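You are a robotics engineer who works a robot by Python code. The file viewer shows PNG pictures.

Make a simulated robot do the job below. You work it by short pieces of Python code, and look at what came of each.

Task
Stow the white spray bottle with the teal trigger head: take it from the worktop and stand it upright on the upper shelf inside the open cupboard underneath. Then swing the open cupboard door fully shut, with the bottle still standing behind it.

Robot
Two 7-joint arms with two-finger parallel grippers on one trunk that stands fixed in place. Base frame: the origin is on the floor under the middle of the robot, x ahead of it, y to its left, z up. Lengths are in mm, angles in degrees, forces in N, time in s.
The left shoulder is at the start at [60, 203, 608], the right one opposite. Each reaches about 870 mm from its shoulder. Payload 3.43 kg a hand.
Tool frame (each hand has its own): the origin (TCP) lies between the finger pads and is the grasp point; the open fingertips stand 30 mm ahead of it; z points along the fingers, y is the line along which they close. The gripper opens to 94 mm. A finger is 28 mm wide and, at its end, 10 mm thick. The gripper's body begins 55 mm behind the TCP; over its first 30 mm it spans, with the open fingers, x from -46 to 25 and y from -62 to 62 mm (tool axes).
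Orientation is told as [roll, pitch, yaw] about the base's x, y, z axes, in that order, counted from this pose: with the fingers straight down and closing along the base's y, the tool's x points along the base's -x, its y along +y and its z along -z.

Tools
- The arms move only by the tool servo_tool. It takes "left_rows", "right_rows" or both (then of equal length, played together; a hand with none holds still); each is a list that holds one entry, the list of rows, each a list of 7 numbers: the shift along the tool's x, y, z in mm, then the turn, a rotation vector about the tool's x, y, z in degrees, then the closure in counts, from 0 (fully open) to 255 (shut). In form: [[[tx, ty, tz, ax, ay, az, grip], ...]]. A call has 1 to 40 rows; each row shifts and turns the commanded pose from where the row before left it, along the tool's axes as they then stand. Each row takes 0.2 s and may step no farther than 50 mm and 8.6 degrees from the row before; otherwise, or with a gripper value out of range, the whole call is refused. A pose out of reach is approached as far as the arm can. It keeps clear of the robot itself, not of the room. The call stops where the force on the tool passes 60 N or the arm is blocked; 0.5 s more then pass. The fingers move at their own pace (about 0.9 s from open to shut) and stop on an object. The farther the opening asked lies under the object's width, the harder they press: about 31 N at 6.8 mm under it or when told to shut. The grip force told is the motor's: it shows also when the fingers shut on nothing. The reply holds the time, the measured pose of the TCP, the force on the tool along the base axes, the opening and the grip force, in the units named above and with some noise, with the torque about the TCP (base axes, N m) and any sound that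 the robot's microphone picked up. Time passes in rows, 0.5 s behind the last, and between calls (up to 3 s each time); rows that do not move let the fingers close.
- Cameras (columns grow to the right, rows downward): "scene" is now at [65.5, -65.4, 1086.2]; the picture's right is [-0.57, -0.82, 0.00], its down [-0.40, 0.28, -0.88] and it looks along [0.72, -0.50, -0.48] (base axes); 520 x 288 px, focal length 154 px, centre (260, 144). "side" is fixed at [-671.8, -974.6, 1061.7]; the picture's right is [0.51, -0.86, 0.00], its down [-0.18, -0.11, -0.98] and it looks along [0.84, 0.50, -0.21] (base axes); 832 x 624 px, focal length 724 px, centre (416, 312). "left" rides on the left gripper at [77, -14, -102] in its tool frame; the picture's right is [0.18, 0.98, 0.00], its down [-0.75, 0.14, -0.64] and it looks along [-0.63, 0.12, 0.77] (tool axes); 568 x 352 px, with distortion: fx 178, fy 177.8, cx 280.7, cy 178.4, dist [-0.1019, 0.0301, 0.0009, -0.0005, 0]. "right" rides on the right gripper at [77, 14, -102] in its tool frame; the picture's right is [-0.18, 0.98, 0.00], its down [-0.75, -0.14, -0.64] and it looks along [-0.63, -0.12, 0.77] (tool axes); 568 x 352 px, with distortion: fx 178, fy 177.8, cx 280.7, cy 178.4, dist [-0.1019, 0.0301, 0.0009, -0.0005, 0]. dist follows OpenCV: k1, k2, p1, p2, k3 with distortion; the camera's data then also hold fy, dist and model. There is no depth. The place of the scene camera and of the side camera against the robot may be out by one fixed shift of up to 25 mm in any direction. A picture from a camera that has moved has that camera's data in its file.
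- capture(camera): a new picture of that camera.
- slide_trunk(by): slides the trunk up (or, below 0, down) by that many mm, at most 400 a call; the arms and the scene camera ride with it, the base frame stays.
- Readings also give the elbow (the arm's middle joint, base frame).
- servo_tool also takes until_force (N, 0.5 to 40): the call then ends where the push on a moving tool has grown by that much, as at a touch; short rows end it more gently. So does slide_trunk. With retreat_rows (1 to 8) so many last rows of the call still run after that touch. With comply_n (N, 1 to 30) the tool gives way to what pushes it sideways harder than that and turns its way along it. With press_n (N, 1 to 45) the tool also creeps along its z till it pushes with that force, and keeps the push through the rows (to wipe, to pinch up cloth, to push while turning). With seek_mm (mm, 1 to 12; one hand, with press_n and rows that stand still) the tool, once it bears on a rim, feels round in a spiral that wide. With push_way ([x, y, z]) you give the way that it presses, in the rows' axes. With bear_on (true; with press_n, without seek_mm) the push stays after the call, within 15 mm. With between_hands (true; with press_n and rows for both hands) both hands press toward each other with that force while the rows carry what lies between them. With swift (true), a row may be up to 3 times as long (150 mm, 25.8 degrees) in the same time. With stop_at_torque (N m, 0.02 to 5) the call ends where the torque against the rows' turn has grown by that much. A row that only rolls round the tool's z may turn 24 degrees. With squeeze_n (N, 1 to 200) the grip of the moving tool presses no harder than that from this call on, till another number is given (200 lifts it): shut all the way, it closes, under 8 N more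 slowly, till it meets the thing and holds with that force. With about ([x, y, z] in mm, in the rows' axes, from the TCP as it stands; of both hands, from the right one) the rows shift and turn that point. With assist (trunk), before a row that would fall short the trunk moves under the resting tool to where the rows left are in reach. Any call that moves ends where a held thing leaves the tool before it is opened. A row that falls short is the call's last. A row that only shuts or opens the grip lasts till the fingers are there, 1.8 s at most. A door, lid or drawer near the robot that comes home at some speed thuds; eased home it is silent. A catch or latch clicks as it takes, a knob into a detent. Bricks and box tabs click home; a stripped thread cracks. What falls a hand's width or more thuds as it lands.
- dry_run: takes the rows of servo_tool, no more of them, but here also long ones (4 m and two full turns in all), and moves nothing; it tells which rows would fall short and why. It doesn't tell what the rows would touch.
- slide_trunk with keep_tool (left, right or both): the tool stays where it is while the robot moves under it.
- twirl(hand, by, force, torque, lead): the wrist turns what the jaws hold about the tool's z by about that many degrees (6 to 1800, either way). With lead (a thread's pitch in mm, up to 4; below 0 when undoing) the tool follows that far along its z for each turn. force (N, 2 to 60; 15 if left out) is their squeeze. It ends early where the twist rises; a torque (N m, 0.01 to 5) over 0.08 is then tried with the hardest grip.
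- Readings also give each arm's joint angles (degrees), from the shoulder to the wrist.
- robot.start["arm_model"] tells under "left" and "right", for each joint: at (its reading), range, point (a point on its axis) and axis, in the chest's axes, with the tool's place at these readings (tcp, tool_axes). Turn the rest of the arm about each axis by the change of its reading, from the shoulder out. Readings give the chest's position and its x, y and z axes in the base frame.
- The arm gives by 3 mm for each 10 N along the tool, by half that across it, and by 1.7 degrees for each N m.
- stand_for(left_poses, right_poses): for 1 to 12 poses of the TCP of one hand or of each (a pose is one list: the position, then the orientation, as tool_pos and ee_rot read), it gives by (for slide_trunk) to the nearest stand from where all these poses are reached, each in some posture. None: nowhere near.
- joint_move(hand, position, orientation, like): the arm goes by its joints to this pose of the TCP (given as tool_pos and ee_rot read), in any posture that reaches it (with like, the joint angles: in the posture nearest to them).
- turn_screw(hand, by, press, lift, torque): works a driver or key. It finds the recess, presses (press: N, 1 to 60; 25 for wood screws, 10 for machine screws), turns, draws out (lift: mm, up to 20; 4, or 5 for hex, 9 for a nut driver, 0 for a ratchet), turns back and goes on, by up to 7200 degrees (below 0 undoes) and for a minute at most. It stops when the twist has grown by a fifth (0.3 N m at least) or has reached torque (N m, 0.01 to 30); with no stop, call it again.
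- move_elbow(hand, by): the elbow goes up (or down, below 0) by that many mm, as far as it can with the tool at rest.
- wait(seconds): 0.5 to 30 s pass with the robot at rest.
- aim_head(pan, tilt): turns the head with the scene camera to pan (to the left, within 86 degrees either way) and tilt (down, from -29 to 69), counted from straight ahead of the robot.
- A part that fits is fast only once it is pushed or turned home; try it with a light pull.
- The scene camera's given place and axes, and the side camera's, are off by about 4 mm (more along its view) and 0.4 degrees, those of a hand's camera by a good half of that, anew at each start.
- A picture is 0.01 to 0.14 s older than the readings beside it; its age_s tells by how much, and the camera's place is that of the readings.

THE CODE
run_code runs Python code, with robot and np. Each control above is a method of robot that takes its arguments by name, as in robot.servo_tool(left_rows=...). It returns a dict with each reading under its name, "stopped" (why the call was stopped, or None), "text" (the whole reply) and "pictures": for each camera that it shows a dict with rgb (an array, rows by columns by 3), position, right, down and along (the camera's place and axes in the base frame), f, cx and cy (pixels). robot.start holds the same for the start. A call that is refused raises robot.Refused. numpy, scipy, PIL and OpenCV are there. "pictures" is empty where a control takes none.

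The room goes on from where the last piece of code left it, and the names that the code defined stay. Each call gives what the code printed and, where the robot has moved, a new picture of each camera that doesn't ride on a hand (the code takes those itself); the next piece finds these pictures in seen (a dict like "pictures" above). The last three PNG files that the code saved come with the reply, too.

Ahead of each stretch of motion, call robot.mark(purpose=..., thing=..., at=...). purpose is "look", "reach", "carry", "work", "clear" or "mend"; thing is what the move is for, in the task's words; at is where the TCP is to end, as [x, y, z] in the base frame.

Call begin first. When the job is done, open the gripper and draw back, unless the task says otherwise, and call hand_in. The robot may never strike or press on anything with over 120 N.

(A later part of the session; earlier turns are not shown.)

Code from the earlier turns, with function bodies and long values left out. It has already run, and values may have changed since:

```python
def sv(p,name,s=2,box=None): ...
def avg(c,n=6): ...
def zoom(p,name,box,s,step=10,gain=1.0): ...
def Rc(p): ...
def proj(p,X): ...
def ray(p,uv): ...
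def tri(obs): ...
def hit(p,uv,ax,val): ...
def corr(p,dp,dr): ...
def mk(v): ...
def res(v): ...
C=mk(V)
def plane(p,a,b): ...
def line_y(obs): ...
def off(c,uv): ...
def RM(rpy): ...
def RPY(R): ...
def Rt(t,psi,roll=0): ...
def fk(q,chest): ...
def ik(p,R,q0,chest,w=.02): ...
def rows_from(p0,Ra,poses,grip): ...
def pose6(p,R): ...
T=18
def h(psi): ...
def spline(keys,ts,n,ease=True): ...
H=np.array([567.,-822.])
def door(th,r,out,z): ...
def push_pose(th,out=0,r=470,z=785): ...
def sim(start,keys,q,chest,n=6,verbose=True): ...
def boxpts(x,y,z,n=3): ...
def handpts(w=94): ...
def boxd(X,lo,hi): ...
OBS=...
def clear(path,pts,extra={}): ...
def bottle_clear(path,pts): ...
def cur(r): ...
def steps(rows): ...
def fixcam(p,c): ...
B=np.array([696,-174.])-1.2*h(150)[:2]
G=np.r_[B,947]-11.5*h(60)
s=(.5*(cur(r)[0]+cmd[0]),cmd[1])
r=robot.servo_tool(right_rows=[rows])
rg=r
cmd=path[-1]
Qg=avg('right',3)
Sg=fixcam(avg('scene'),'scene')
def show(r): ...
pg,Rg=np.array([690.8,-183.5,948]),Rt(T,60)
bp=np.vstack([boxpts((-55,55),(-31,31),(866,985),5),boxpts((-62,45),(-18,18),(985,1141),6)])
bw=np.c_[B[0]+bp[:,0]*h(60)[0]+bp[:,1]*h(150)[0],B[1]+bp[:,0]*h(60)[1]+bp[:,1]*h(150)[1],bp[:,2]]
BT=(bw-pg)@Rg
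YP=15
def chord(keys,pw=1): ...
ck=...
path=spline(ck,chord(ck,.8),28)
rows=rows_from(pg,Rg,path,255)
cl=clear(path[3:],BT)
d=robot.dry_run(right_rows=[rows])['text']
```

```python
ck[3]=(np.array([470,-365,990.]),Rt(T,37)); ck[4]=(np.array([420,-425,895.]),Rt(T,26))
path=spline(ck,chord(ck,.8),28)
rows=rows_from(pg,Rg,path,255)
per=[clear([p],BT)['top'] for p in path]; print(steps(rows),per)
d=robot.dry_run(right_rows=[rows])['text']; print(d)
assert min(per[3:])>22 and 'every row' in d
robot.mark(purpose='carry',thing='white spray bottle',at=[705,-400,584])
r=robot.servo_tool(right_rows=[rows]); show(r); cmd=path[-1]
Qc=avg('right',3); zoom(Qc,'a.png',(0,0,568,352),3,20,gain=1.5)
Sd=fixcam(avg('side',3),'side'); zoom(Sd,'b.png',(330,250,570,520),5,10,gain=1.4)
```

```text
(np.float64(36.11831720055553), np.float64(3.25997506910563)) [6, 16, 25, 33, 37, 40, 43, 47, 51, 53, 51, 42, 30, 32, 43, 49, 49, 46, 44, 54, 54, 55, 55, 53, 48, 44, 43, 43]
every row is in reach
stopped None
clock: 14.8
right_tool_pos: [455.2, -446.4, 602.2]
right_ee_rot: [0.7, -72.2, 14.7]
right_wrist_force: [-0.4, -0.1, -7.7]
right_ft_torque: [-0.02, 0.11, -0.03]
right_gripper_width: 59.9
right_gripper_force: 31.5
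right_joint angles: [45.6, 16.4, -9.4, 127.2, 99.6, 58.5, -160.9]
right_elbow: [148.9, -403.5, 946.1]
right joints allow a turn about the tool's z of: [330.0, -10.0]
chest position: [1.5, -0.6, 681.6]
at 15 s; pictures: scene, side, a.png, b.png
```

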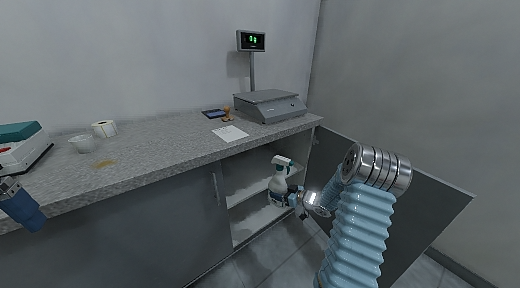

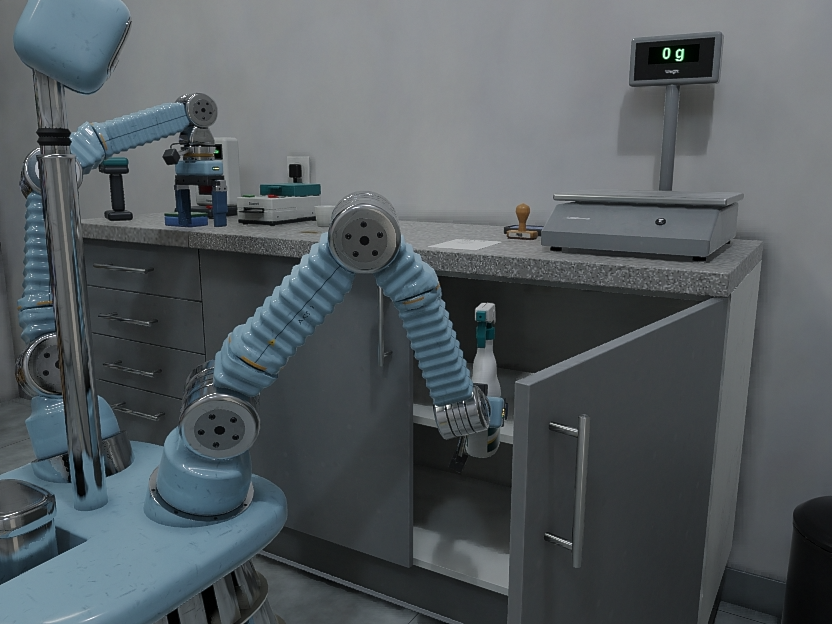

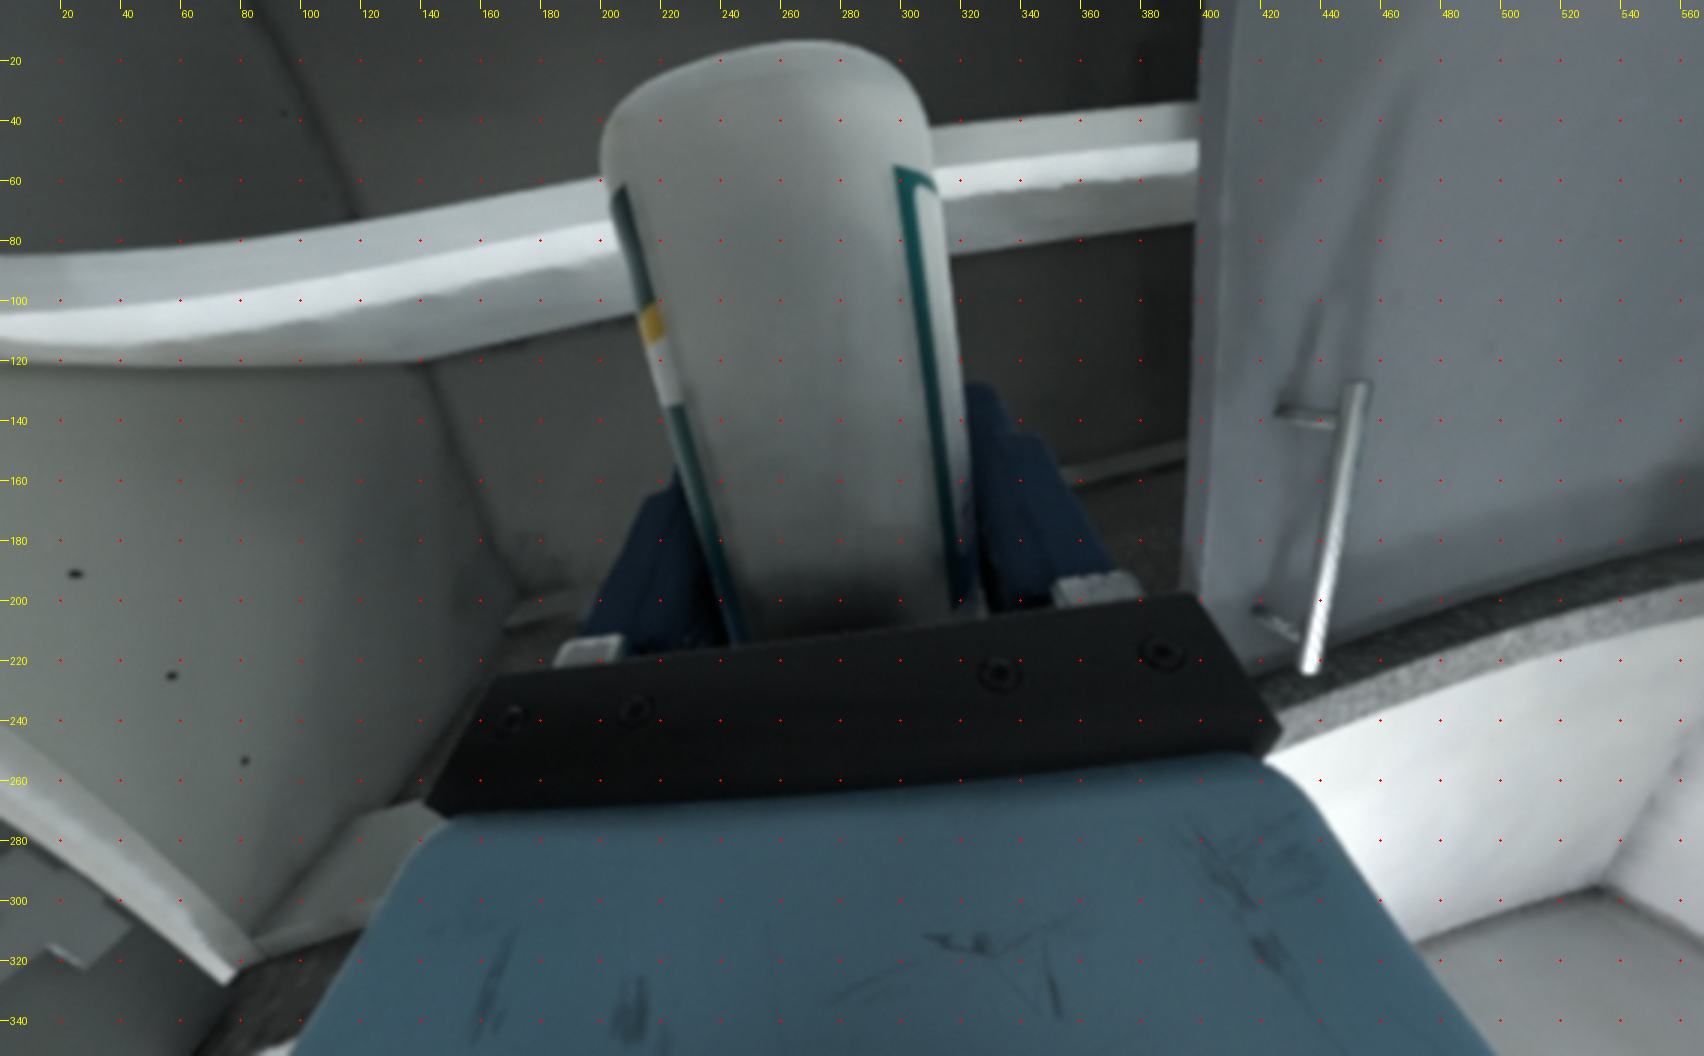

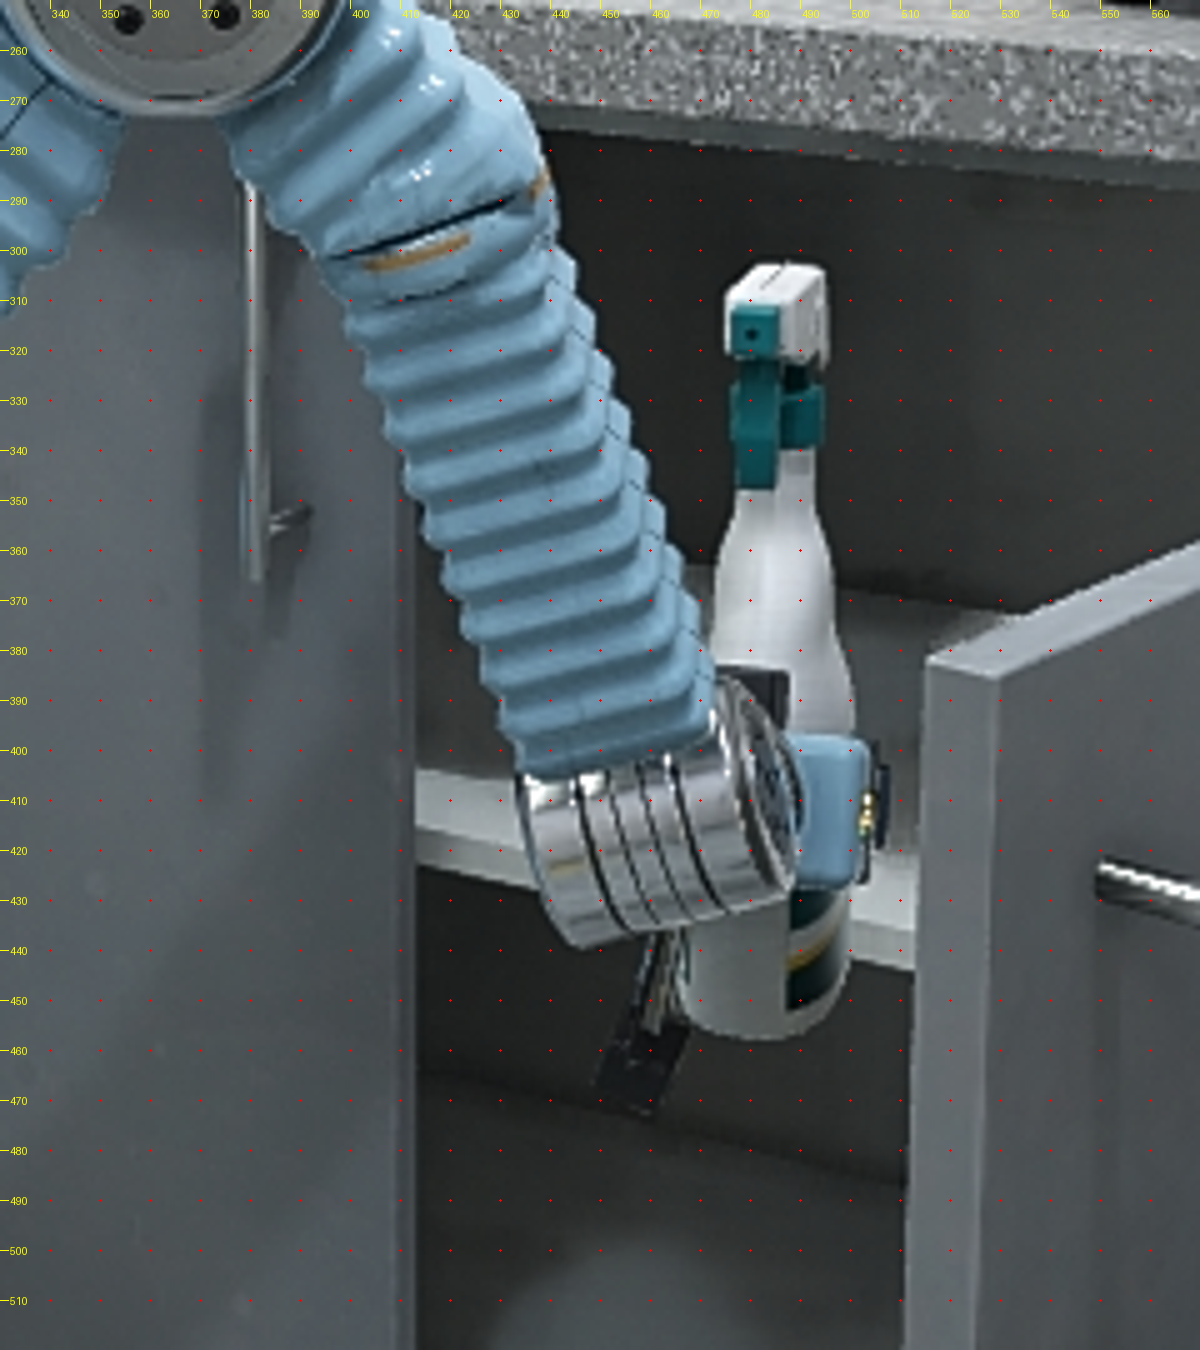

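```python
C['qc']=Qc; print(Qc['position'])
print('shelf edge',line_y([('side',(414,415.5)),('side',(512,436.5)),('scene',(226.5,197)),('right',(280,142.5)),('right',(180,161)),('qc',(200,73.5)),('qc',(120,89.5)),('qc',(320,55)),('qc',(395,47)),('qc',(40,102))]))
print([hit(Qc,uv,0,590) for uv in [(200,73.5),(120,89.5),(320,55),(395,47),(40,102)]])
print([hit(Qc,uv,0,590) for uv in [(198,59),(120,73),(320,41.5),(395,34)]])
print('back',[hit(Qc,uv,0,1009) for uv in [(143,120),(210,104.5),(320,84.5),(395,73.5)]])
print('rail',[hit(Qc,uv,0,585) for uv in [(83,312),(122,298),(88,320),(117,310)]], hit(Qc,(119,273),2,811))
print('rail tri',line_y([('side',(500,282)),('side',(680,298.5)),('qc',(83,312)),('qc',(122,298))]))
pc,Rcur=cur(r); cx=pc[0]+11
print('top',hit(C['side'],(486,305),0,cx),'nozzle',hit(C['side'],(480.3,316.7),0,cx-58),'collar',hit(C['side'],(487,339.8),0,cx-14))
print('handle', tri([(C['side'],np.array((380.5,366))),(Qc,np.array((453,127)))]))
```

```text
[ 336.  -464.2  560.2]
shelf edge (array([595. , 499.1]), np.float64(-0.0026), array([-1.6, -1.1,  0.3,  0.7, -0.3,  0.7,  0.8,  0.4,  0.2,  0.1, -0.3]))
[array([ 590. , -502.4,  499.6]), array([ 590. , -598.4,  499.5]), array([ 590. , -344.2,  499.8]), array([ 590., -223.,  500.]), array([ 590. , -679.8,  500.4])]
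[array([ 590. , -500. ,  483.5]), array([ 590. , -590.8,  483. ]), array([ 590. , -342. ,  483.6]), array([ 590. , -223.5,  483.4])]
back [array([1009. , -789.4,  501.5]), array([1009. , -560.9,  499.5]), array([1009. , -159.2,  498.9]), array([1009. ,  176.7,  496.4])]
rail [array([ 585. , -802.5,  806.5]), array([ 585. , -741.6,  802.9]), array([ 585. , -805.9,  826.8]), array([ 585. , -761.3,  826. ])] [ 664.1 -800.9  811. ]
rail tri (array([591.3, 811.2]), np.float64(-0.0009), array([ 1. , -1. , -1.3,  1.3, -0.1]))
top [ 466.2 -443.1  790.9] nozzle [ 408.2 -460.1  783. ] collar [ 452.2 -453.1  732.1]
handle (array([ 527.1, -178.3,  622.2]), [array([-0.2,  0.2]), array([-0.4,  0.3])])
at 15 s; pictures: none, as the robot has not moved
```

```python
s=(np.array([455.2,-446.8,602.2]),cmd[1])
ik_=[s,(np.array([540,-431,600.]),Rt(T,YP)),(np.array([660,-409,598.]),Rt(T,YP)),(np.array([700,-402,590.]),Rt(T,YP))]
path=spline(ik_,chord(ik_,.9),12)
OBS['shelf']=([591,-822,483],[1030,400,500]); OBS['rail']=([585,-822,807],[1030,400,830])
print(clear(path,BT),clear(path,handpts(60)),[round(p[0][2],1) for p in path])
robot.mark(purpose='carry',thing='white spray bottle',at=[700,-402,582])
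r=robot.servo_tool(right_rows=[rows_from(*s,path,255)]); show(r); cmd=path[-1]
assert r['stopped'] is None and r['right_wrist_force'][2]<-5
dn=[(cmd[0]-[0,0,1.5*i],cmd[1]) for i in range(1,11)]
r=robot.servo_tool(right_rows=[rows_from(*cmd,dn,255)],until_force=5); show(r)
Qp=avg('right',3); zoom(Qp,'a.png',(0,0,568,352),2,20,gain=1.5)
```

```text
{'top': 35, 'rail': 13, 'shelf': 8, 'ldoor': 162, 'lhandle': 202, 'scale': 83, 'sidewall': 338} {'top': 127, 'rail': 121, 'shelf': 26, 'ldoor': 139, 'lhandle': 178, 'scale': 196, 'sidewall': 303} [np.float64(601.8), np.float64(601.1), np.float64(600.5), np.float64(600.0), np.float64(600.1), np.float64(600.7), np.float64(601.0), np.float64(600.3), np.float64(598.3), np.float64(595.2), np.float64(592.1), np.float64(590.0)]
stopped None
clock: 18.3
right_tool_pos: [699.6, -403.0, 591.3]
right_ee_rot: [0.7, -72.1, 14.7]
right_wrist_force: [-0.3, -0.8, -8.6]
right_ft_torque: [-0.02, 0.02, -0.03]
right_gripper_width: 59.9
right_gripper_force: 31.1
right_joint angles: [27.7, 39.7, -1.3, 90.9, 110.2, 36.7, -150.1]
right_elbow: [278.9, -396.5, 867.2]
right joints allow a turn about the tool's z of: [360.0, -20.0]
chest position: [2.8, -0.3, 680.9]
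stopped stopped in row 10 (right hand): the force on the tool changed by as much as was asked; the commanded pose now lies on the row's line, as far along as the tool got
clock: 21.1
right_tool_pos: [700.3, -402.8, 577.8]
right_ee_rot: [0.6, -72.2, 14.8]
right_wrist_force: [0.0, -0.3, -3.0]
right_ft_torque: [-0.04, 0.07, -0.01]
right_gripper_width: 59.9
right_gripper_force: 30.8
right_joint angles: [28.0, 41.4, -1.5, 90.3, 111.3, 37.5, -151.7]
right_elbow: [285.6, -394.6, 861.0]
right joints allow a turn about the tool's z of: [360.0, -20.0]
chest position: [2.6, -0.2, 680.9]
stopped in row 10 (right hand): the force on the tool changed by as much as was asked; the commanded pose now lies on the row's line, as far along as the tool got
at 21 s; pictures: scene, side, a.png
```

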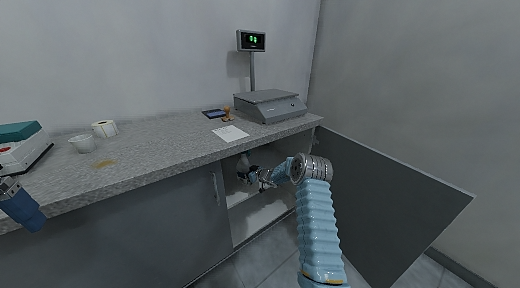

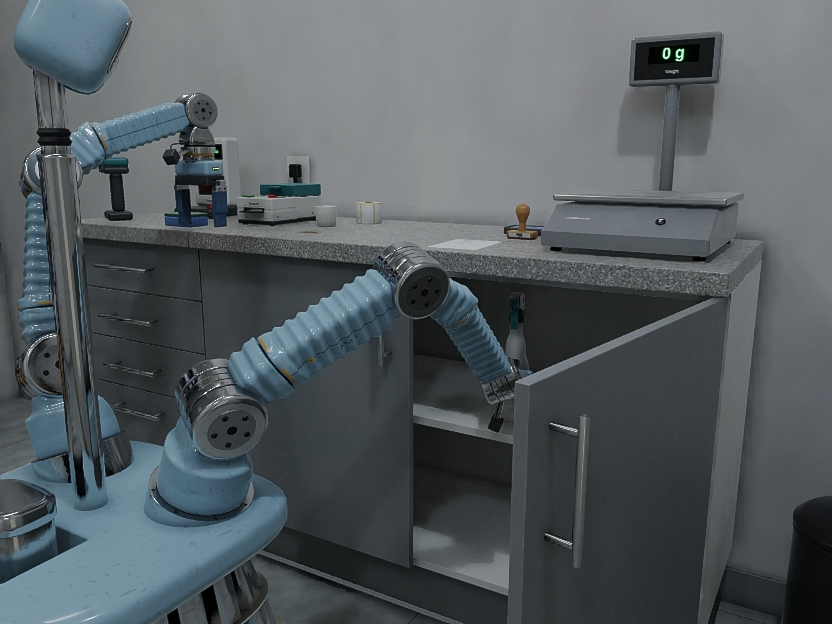

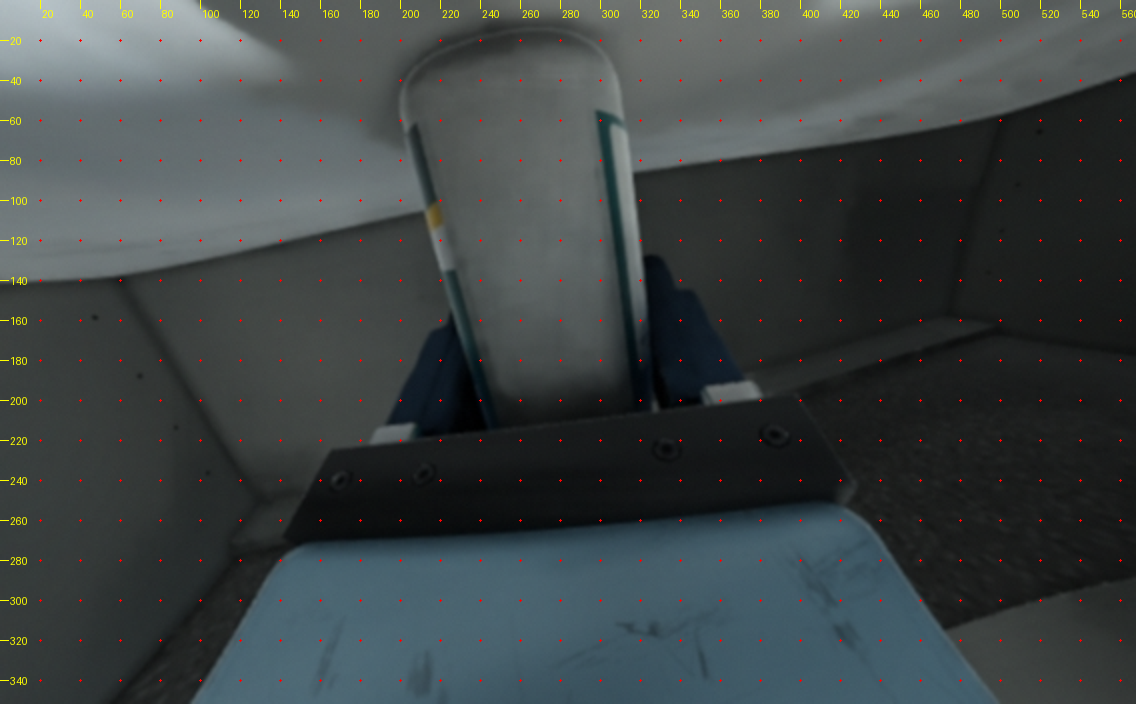

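```python
s=(np.array([700.2,-402.8,577.8]),cmd[1])
wk=[s,(s[0]-90*h(YP)+[0,0,6],Rt(T,YP)),(np.array([520,-462,612.]),Rt(21,YP)),(np.array([440,-512,670.]),Rt(28,13))]
path=spline(wk,chord(wk,.9),10)
print(clear(path,handpts()),[round((p[0]-s[0])@h(YP+90),1) for p in path])
rows=[[0,0,0,0,0,0,0]]+rows_from(*s,path,0); print(steps(rows))
d=robot.dry_run(right_rows=[rows])['text']; print(d); assert 'every row' in d
robot.mark(purpose='clear',thing='white spray bottle',at=[440,-512,670])
r=robot.servo_tool(right_rows=[rows]); show(r); cmd=path[-1]
Qw=avg('right',3); zoom(Qw,'a.png',(0,0,568,352),3,20,gain=1.5)
S3=fixcam(avg('scene'),'scene'); zoom(S3,'b.png',(200,100,500,288),5,10,gain=1.6)
Sd=fixcam(avg('side',3),'side'); zoom(Sd,'c.png',(400,250,600,470),5,10,gain=1.6)
```

```text
{'top': 144, 'rail': 137, 'shelf': 18, 'ldoor': 140, 'lhandle': 181, 'scale': 212, 'sidewall': 259} [np.float64(0.3), np.float64(0.5), np.float64(0.4), np.float64(-0.9), np.float64(-4.3), np.float64(-10.1), np.float64(-18.0), np.float64(-26.4), np.float64(-33.5), np.float64(-38.1)]
(np.float64(40.30949292201646), np.float64(2.2703131633927995))
every row is in reach
stopped None
clock: 25.1
right_tool_pos: [440.9, -513.0, 669.5]
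right_ee_rot: [0.7, -62.0, 12.5]
right_wrist_force: [-0.3, 0.2, -0.2]
right_ft_torque: [0.02, 0.03, 0.0]
right_gripper_width: 94.0
right_gripper_force: 0.1
right_joint angles: [41.8, 6.6, -15.2, 115.7, 77.1, 50.4, -130.8]
right_elbow: [108.0, -373.4, 981.8]
right joints allow a turn about the tool's z of: [300.0, -40.0]
chest position: [0.7, -0.3, 681.3]
at 25 s; pictures: scene, side, a.png, b.png, c.png
```

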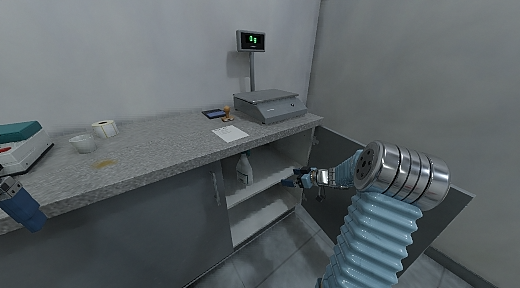

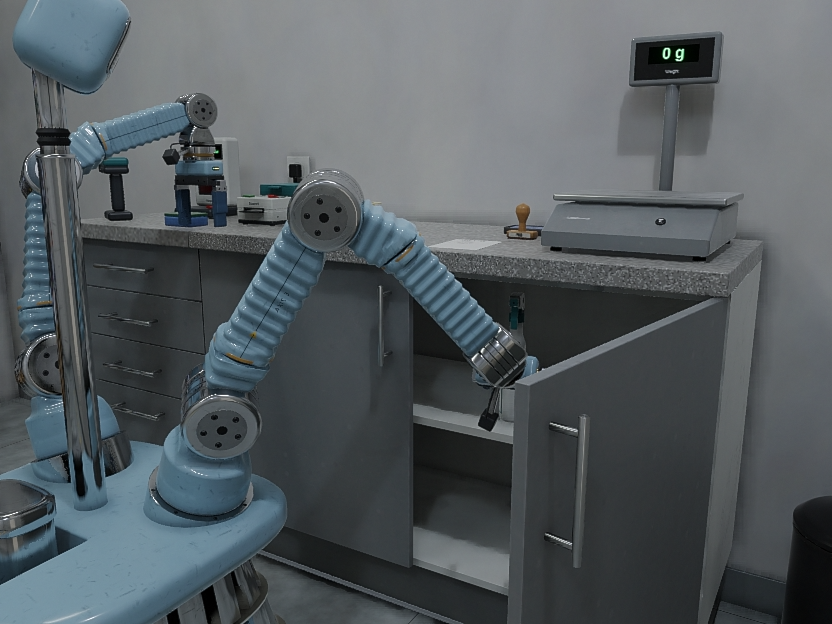

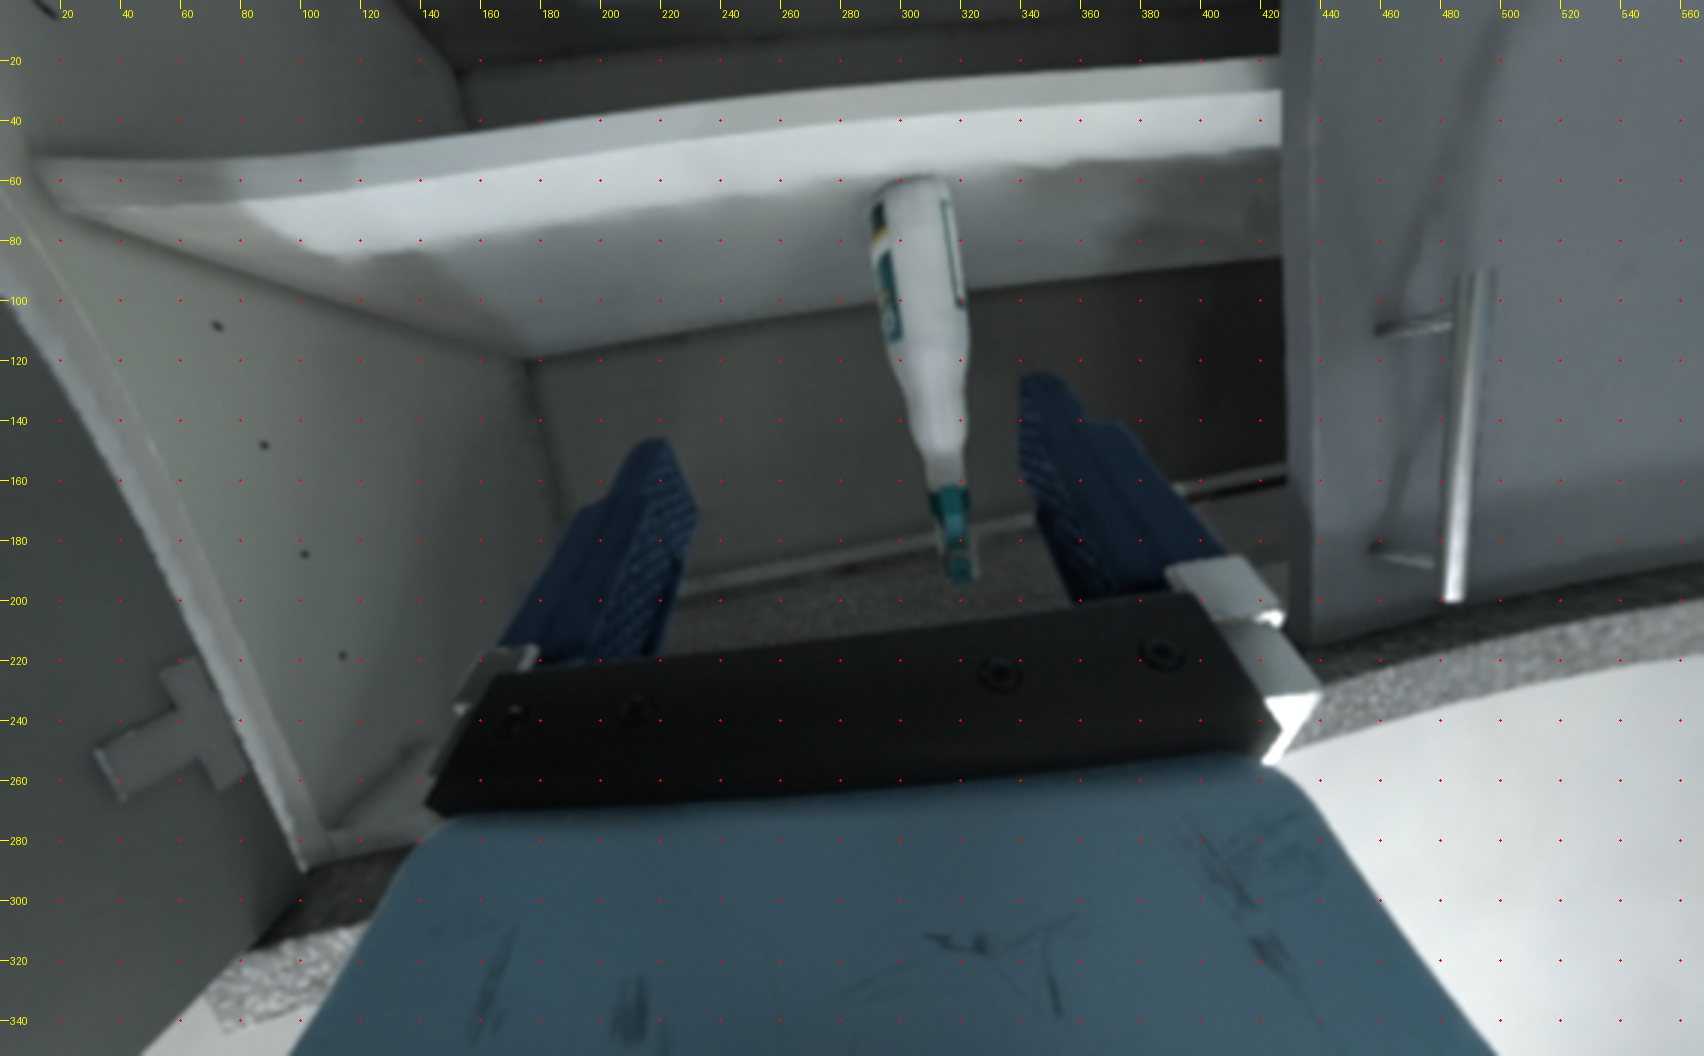

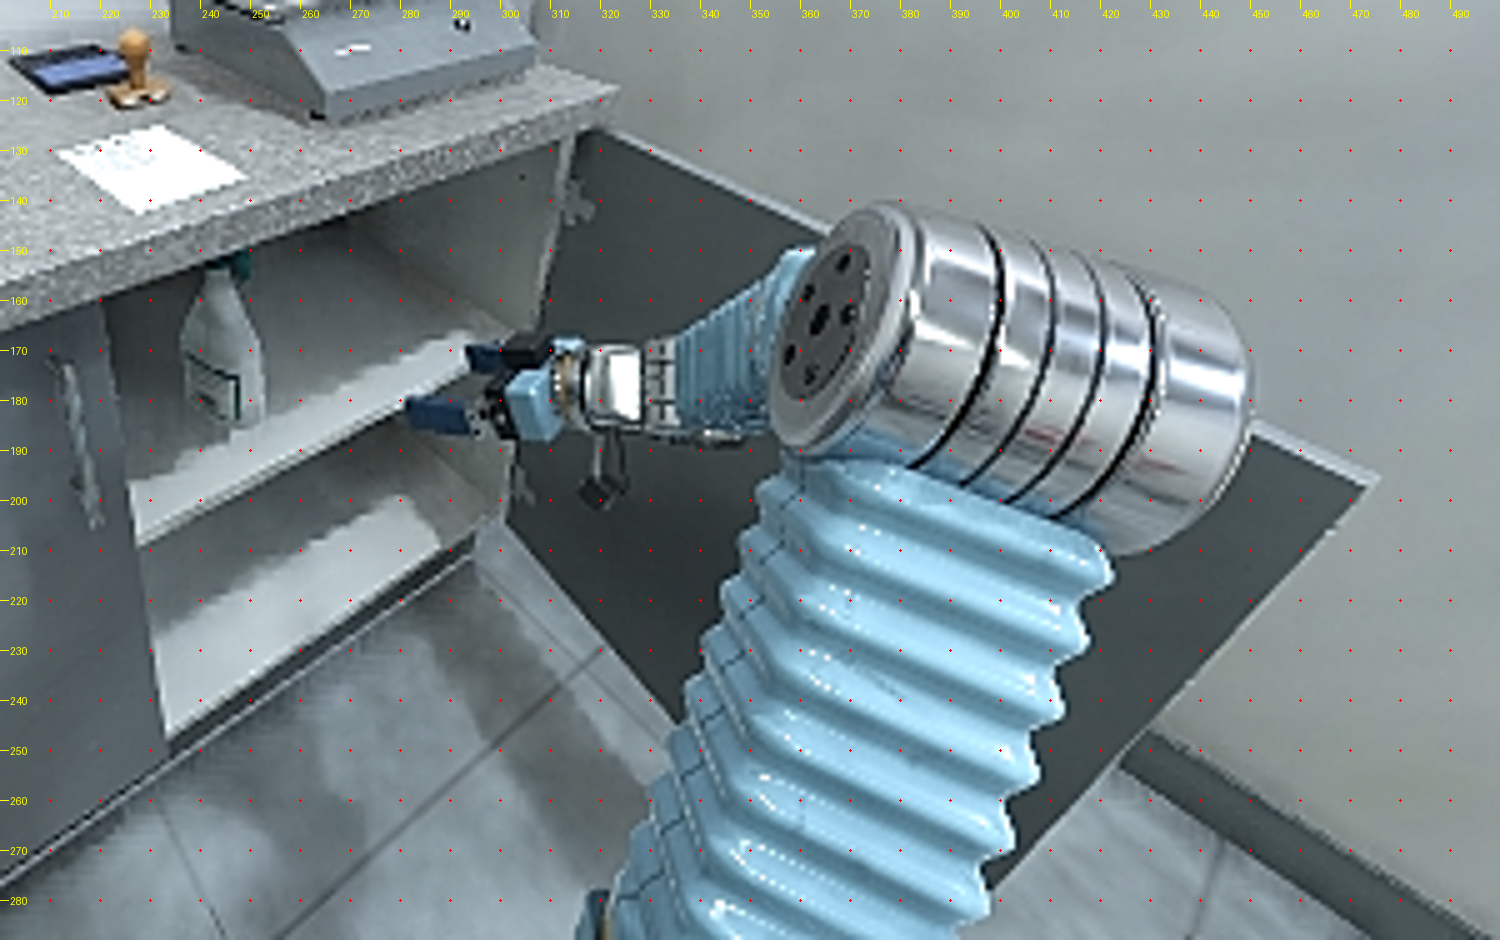

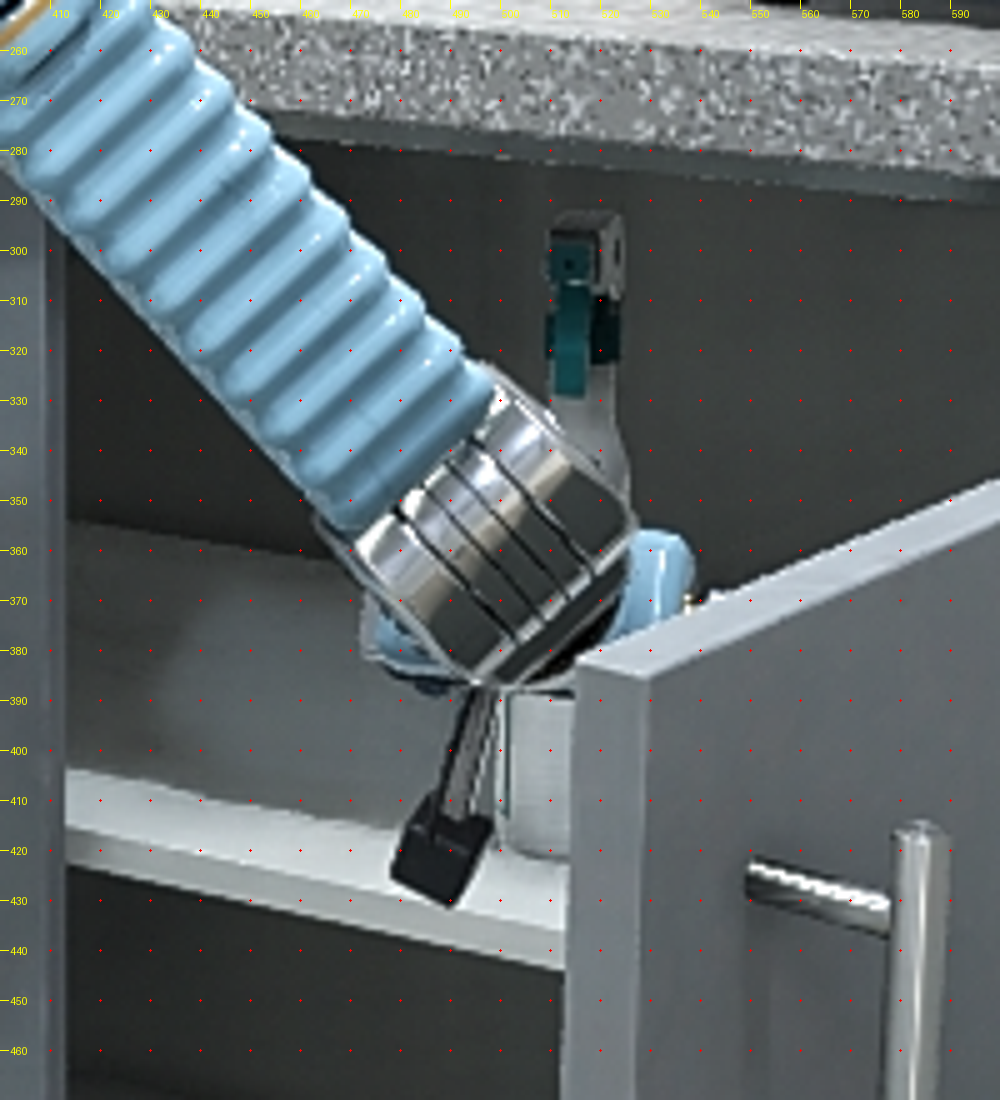

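```python
def doorclear(pose,th,pts):
    X=pts@pose[1].T+pose[0]; a=np.radians(th); u=np.array([-np.sin(a),np.cos(a)]); n=np.array([-np.cos(a),-np.sin(a)])
    Y=np.c_[(X[:,:2]-H)@u,(X[:,:2]-H)@n,X[:,2]]
    return round(min(boxd(Y,[0,-19,150],[598,0,829]),boxd(Y,[538,0,612],[562,48,792])))
def push_pose(th,out=0,r=470,z=787):
    s=np.clip((80-th)/80,0,1); t=58+(25-58)*s**1.5; ps=-3+(10+3)*s+18*np.sin(np.pi*s)
    R=Rt(t,ps); a=np.radians(th); n=np.array([-np.cos(a),-np.sin(a),0])
    e=14*abs(n@R[:,0])+10*np.sqrt((n@R[:,1])**2+.01)+5*(1-s)**4
    return door(th,r,out+e,z)-30*R[:,2],R
s=(np.array([440.6,-512.6,669.7]),cmd[1])
ak=[s,(np.array([300,-600,805.]),Rt(42,2)),(np.array([165,-700,882.]),Rt(51,-12)),(np.array([105,-758,878.]),Rt(54,-15)),(np.array([88,-775,846.]),Rt(56,-11)),(push_pose(80.2,15)[0],Rt(58,-6))]
path=spline(ak,chord(ak,.6),20)
rows=rows_from(*s,path,np.minimum(255,np.arange(1,21)*26)); print(steps(rows))
print([doorclear(p,80.2,handpts(0)) for p in path])
pp=[push_pose(a) for a in np.linspace(80,0,17)]
body=handpts(0)[108:]
print([doorclear(p,a,body) for p,a in zip(pp,np.linspace(80,0,17))],clear(pp,handpts(0)))
print(robot.dry_run(right_rows=[rows+rows_from(*path[-1],pp,255)])['text'])
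q=sim(s,path+pp,np.array(r['right_joint angles']),np.array([.8,0,681.5]),1)
print('base',hit(C['right'],(303,6),2,60),'plate',hit(C['side'],(288,545),2,440))
```

```text
(np.float64(43.89847951183067), np.float64(4.041540475437412))
[127, 121, 113, 104, 100, 97, 80, 64, 55, 60, 41, 26, 26, 21, 17, 21, 19, 19, 17, 15]
[14, 17, 15, 15, 23, 30, 37, 43, 43, 45, 47, 49, 51, 54, 55, 57, 59] {'top': 17, 'rail': 20, 'shelf': 277, 'ldoor': 115, 'lhandle': 133, 'scale': 135, 'sidewall': 386}
every row is in reach
[ 431.  -518.4  679.9] [  41.9    5.1  -15.7  115.2   74.2   50.  -127.7] 0.0 [ 101.  -366.8  983.6  255.8 -556.6  779.2]
[ 417.5 -526.5  694. ] [  42.3    2.5  -16.4  114.5   69.9   50.1 -122.9] 0.0 [  89.2 -358.6  989.3  244.1 -561.2  797.7]
[ 400.6 -536.7  711.6] [  43.    -0.4  -17.   113.1   64.4   50.6 -116.9] 0.0 [  75.8 -348.9  995.   229.8 -567.1  820.7]
[ 380.5 -548.9  731.9] [  44.1   -3.2  -17.4  111.    58.2   52.  -110.2] 0.0 [  62.4 -338.3 1000.1  213.1 -574.3  847.4]
[ 357.6 -563.1  754.3] [  45.6   -5.8  -17.8  108.    52.    54.5 -103.4] 0.0 [  50.8 -328.2 1004.2  194.3 -582.9  876.6]
[ 332.1 -579.2  777.9] [ 47.6  -7.8 -18.3 104.1  46.3  58.  -97.2] 0.0 [  42.2 -319.7 1007.   173.6 -592.6  907.3]
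[ 304.  -597.4  801.8] [ 49.7  -9.  -19.3  99.1  41.6  62.4 -91.8] 0.0 [  37.2 -314.2 1008.6  151.  -603.7  938. ]
[ 273.7 -617.6  824.8] [ 51.8  -9.1 -20.9  93.3  38.3  67.3 -87.6] 0.0 [  36.  -313.2 1008.9  126.6 -616.2  967.5]
[ 242.1 -639.7  845.8] [ 54.1  -8.  -23.3  86.7  36.5  72.5 -84.5] 0.0 [  38.6 -317.6 1007.5  101.1 -630.1  994.3]
[ 210.6 -663.   863.6] [ 56.5  -5.6 -26.6  79.3  36.4  78.  -82.6] 0.0 [  44.8 -328.6 1003.8   75.8 -645.8 1017. ]
[ 180.4 -686.9  876.9] [ 59.7  -1.8 -30.3  71.2  38.4  83.7 -82. ] 0.0 [  53.7 -346.4  996.5   51.4 -663.1 1034.4]
[ 153.  -710.7  885. ] [ 64.5   3.4 -33.7  62.7  42.6  89.6 -82.2] 0.0 [  62.5 -370.6  984.3   28.9 -681.8 1045.6]
[ 129.6 -732.8  886.9] [ 70.9   9.2 -35.7  54.2  48.   95.1 -82.5] 0.0 [  66.4 -398.4  967.     9.4 -701.  1049.9]
[ 111.4 -751.3  882.3] [ 77.5  14.7 -36.   46.4  52.9  99.5 -82.7] 0.0 [  63.3 -424.4  947.3   -6.  -719.2 1047.3]
[  98.9 -764.6  871.2] [ 82.4  19.2 -35.6  40.5  56.2 102.5 -83.6] 0.0 [  56.8 -444.5  929.1  -16.5 -735.2 1038.1]
[  91.3 -772.5  856.5] [ 85.   22.3 -35.1  37.5  57.5 104.  -85.6] 0.0 [  52.  -457.1  916.   -22.4 -747.4 1025.3]
[  87.  -775.4  842. ] [ 85.6  23.6 -35.   37.5  57.2 104.3 -88.5] 0.0 [  51.  -462.5  909.9  -25.  -754.8 1012.4]
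[  84.7 -775.   829.5] [ 85.   23.8 -35.1  39.4  55.9 103.9 -91.5] 0.0 [  52.8 -463.3  909.   -25.7 -758.3 1001.4]
[  83.4 -773.5  819.6] [ 84.2  23.6 -35.2  41.5  54.6 103.2 -94.1] 0.0 [  54.9 -462.7  909.8  -25.6 -759.9  992.6]
[  82.6 -772.1  812.4] [ 83.6  23.5 -35.3  43.1  53.7 102.7 -96. ] 0.0 [  56.5 -462.   910.7  -25.4 -760.8  986.3]
[  85.4 -755.7  812.4] [  81.    20.2  -35.3   48.8   50.7  102.  -100.1] 0.0 [  61.2 -448.7  924.9  -23.1 -750.1  986.3]
[  92.5 -717.   812.3] [  75.9   12.1  -34.1   61.9   44.    98.3 -105.7] 0.0 [  64.  -412.6  956.7  -17.6 -719.6  985.2]
[ 103.1 -678.9  812. ] [  72.3    4.9  -31.9   72.3   38.8   95.1 -108.9] 0.0 [  58.9 -378.3  979.9   -9.4 -689.8  983.1]
[ 117.  -641.6  811.7] [  69.8   -1.6  -29.    81.1   34.9   92.4 -110.5] 0.0 [  50.  -345.9  996.7    2.  -660.8  980.3]
[ 134.4 -605.4  811.2] [  68.    -7.5  -25.7   88.9   32.3   89.8 -110.8] 0.0 [  39.9 -316.1 1008.2   16.6 -632.6  976.8]
[ 155.1 -570.7  810.7] [  66.5  -12.6  -22.1   95.9   31.1   87.4 -110.1] 0.0 [  29.8 -289.4 1015.5   34.5 -605.4  972.8]
[ 179.  -537.7  810.1] [  65.1  -16.9  -18.3  102.    31.    84.8 -108.7] 0.0 [  20.5 -266.3 1019.7   55.2 -579.2  968.1]
[ 205.9 -506.7  809.5] [  63.8  -20.5  -14.2  107.5   32.1   81.8 -106.6] 0.0 [  12.5 -247.6 1021.7   78.4 -554.   962.9]
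[ 235.5 -478.1  808.7] [  62.4  -23.2  -10.   112.2   34.2   78.2 -104.2] 0.0 [   6.  -233.5 1022.3  103.8 -530.   957. ]
[ 267.5 -452.   807.9] [  60.8  -24.9   -5.5  116.1   37.2   73.8 -101.7] 0.0 [   1.4 -224.7 1022.2  130.9 -507.2  950.5]
[ 301.6 -428.8  807. ] [ 59.1 -25.6  -0.8 119.3  41.   68.5 -99.2] 0.0 [  -0.8 -221.3 1022.   159.5 -485.6  943.3]
[ 337.5 -408.6  806. ] [ 57.3 -25.2   4.  121.5  45.2  62.2 -97. ] 0.0 [  -0.2 -223.6 1022.   189.1 -465.3  935.5]
[ 374.7 -391.6  804.9] [ 55.3 -23.7   8.8 122.9  49.8  55.  -95.4] 0.0 [   3.9 -231.6 1022.1  219.5 -446.5  927. ]
[ 413.  -377.8  803.7] [ 53.1 -20.9  13.3 123.3  54.8  47.  -94.8] 0.0 [  12.  -245.1 1021.9  250.7 -429.3  917.9]
[ 452.2 -367.4  802.4] [ 50.7 -17.   17.3 122.8  60.3  38.3 -95.6] 0.0 [  24.8 -263.5 1020.7  282.6 -413.7  908. ]
[ 492.  -360.3  801.1] [ 47.8 -12.   20.6 121.3  67.1  29.5 -98.8] 0.0 [  43.  -285.8 1017.3  315.6 -400.1  897.5]
[ 532.4 -356.7  799.7] [  44.9   -6.1   23.1  118.6   77.2   21.3 -106.7] 0.1 [  66.8 -309.4 1010.9  349.5 -389.   886.4]
base [264.  -84.7  60. ] plate [ 129.9 -262.4  440. ]
at 25 s; pictures: scene, side
```

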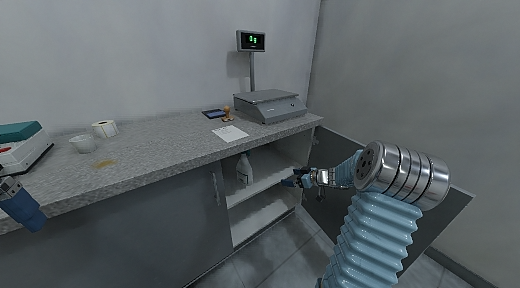

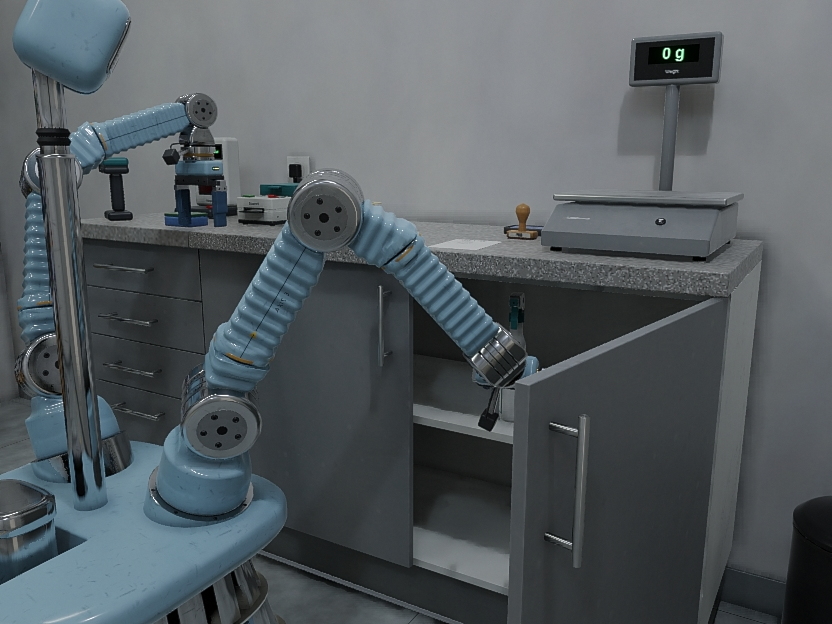

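```python
ak[2]=(np.array([165,-700,887.]),Rt(51,-12)); ak[3]=(np.array([105,-760,883.]),Rt(54,-15))
path=spline(ak,chord(ak,.6),20)
rows=rows_from(*s,path,np.minimum(255,np.arange(1,21)*26))
print([doorclear(p,80.2,handpts(0)) for p in path])
d=robot.dry_run(right_rows=[rows])['text']; print(d); assert 'every row' in d
robot.mark(purpose='reach',thing='open cupboard door',at=[float(x) for x in path[-1][0]])
r=robot.servo_tool(right_rows=[rows]); show(r); cmd=path[-1]
Qd=avg('right',3); zoom(Qd,'a.png',(0,0,568,352),2,20,gain=1.3)
Sd=fixcam(avg('side',3),'side'); zoom(Sd,'c.png',(480,200,740,480),4,20,gain=1.4)
```

```text
[127, 120, 113, 103, 99, 96, 80, 64, 56, 64, 42, 30, 31, 26, 20, 22, 18, 18, 17, 15]
every row is in reach
stopped None
clock: 29.6
right_tool_pos: [83.5, -772.8, 809.8]
right_ee_rot: [0.4, -32.1, -6.3]
right_wrist_force: [0.8, -0.8, 0.1]
right_ft_torque: [0.03, 0.0, 0.01]
right_gripper_width: 0.0
right_gripper_force: 24.0
right_joint angles: [81.6, 24.5, -40.9, 42.7, 57.4, 104.4, -96.7]
right_elbow: [58.9, -466.8, 905.0]
right joints allow a turn about the tool's z of: [270.0, -80.0]
chest position: [0.3, -0.7, 681.3]
at 30 s; pictures: scene, side, a.png, c.png
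```

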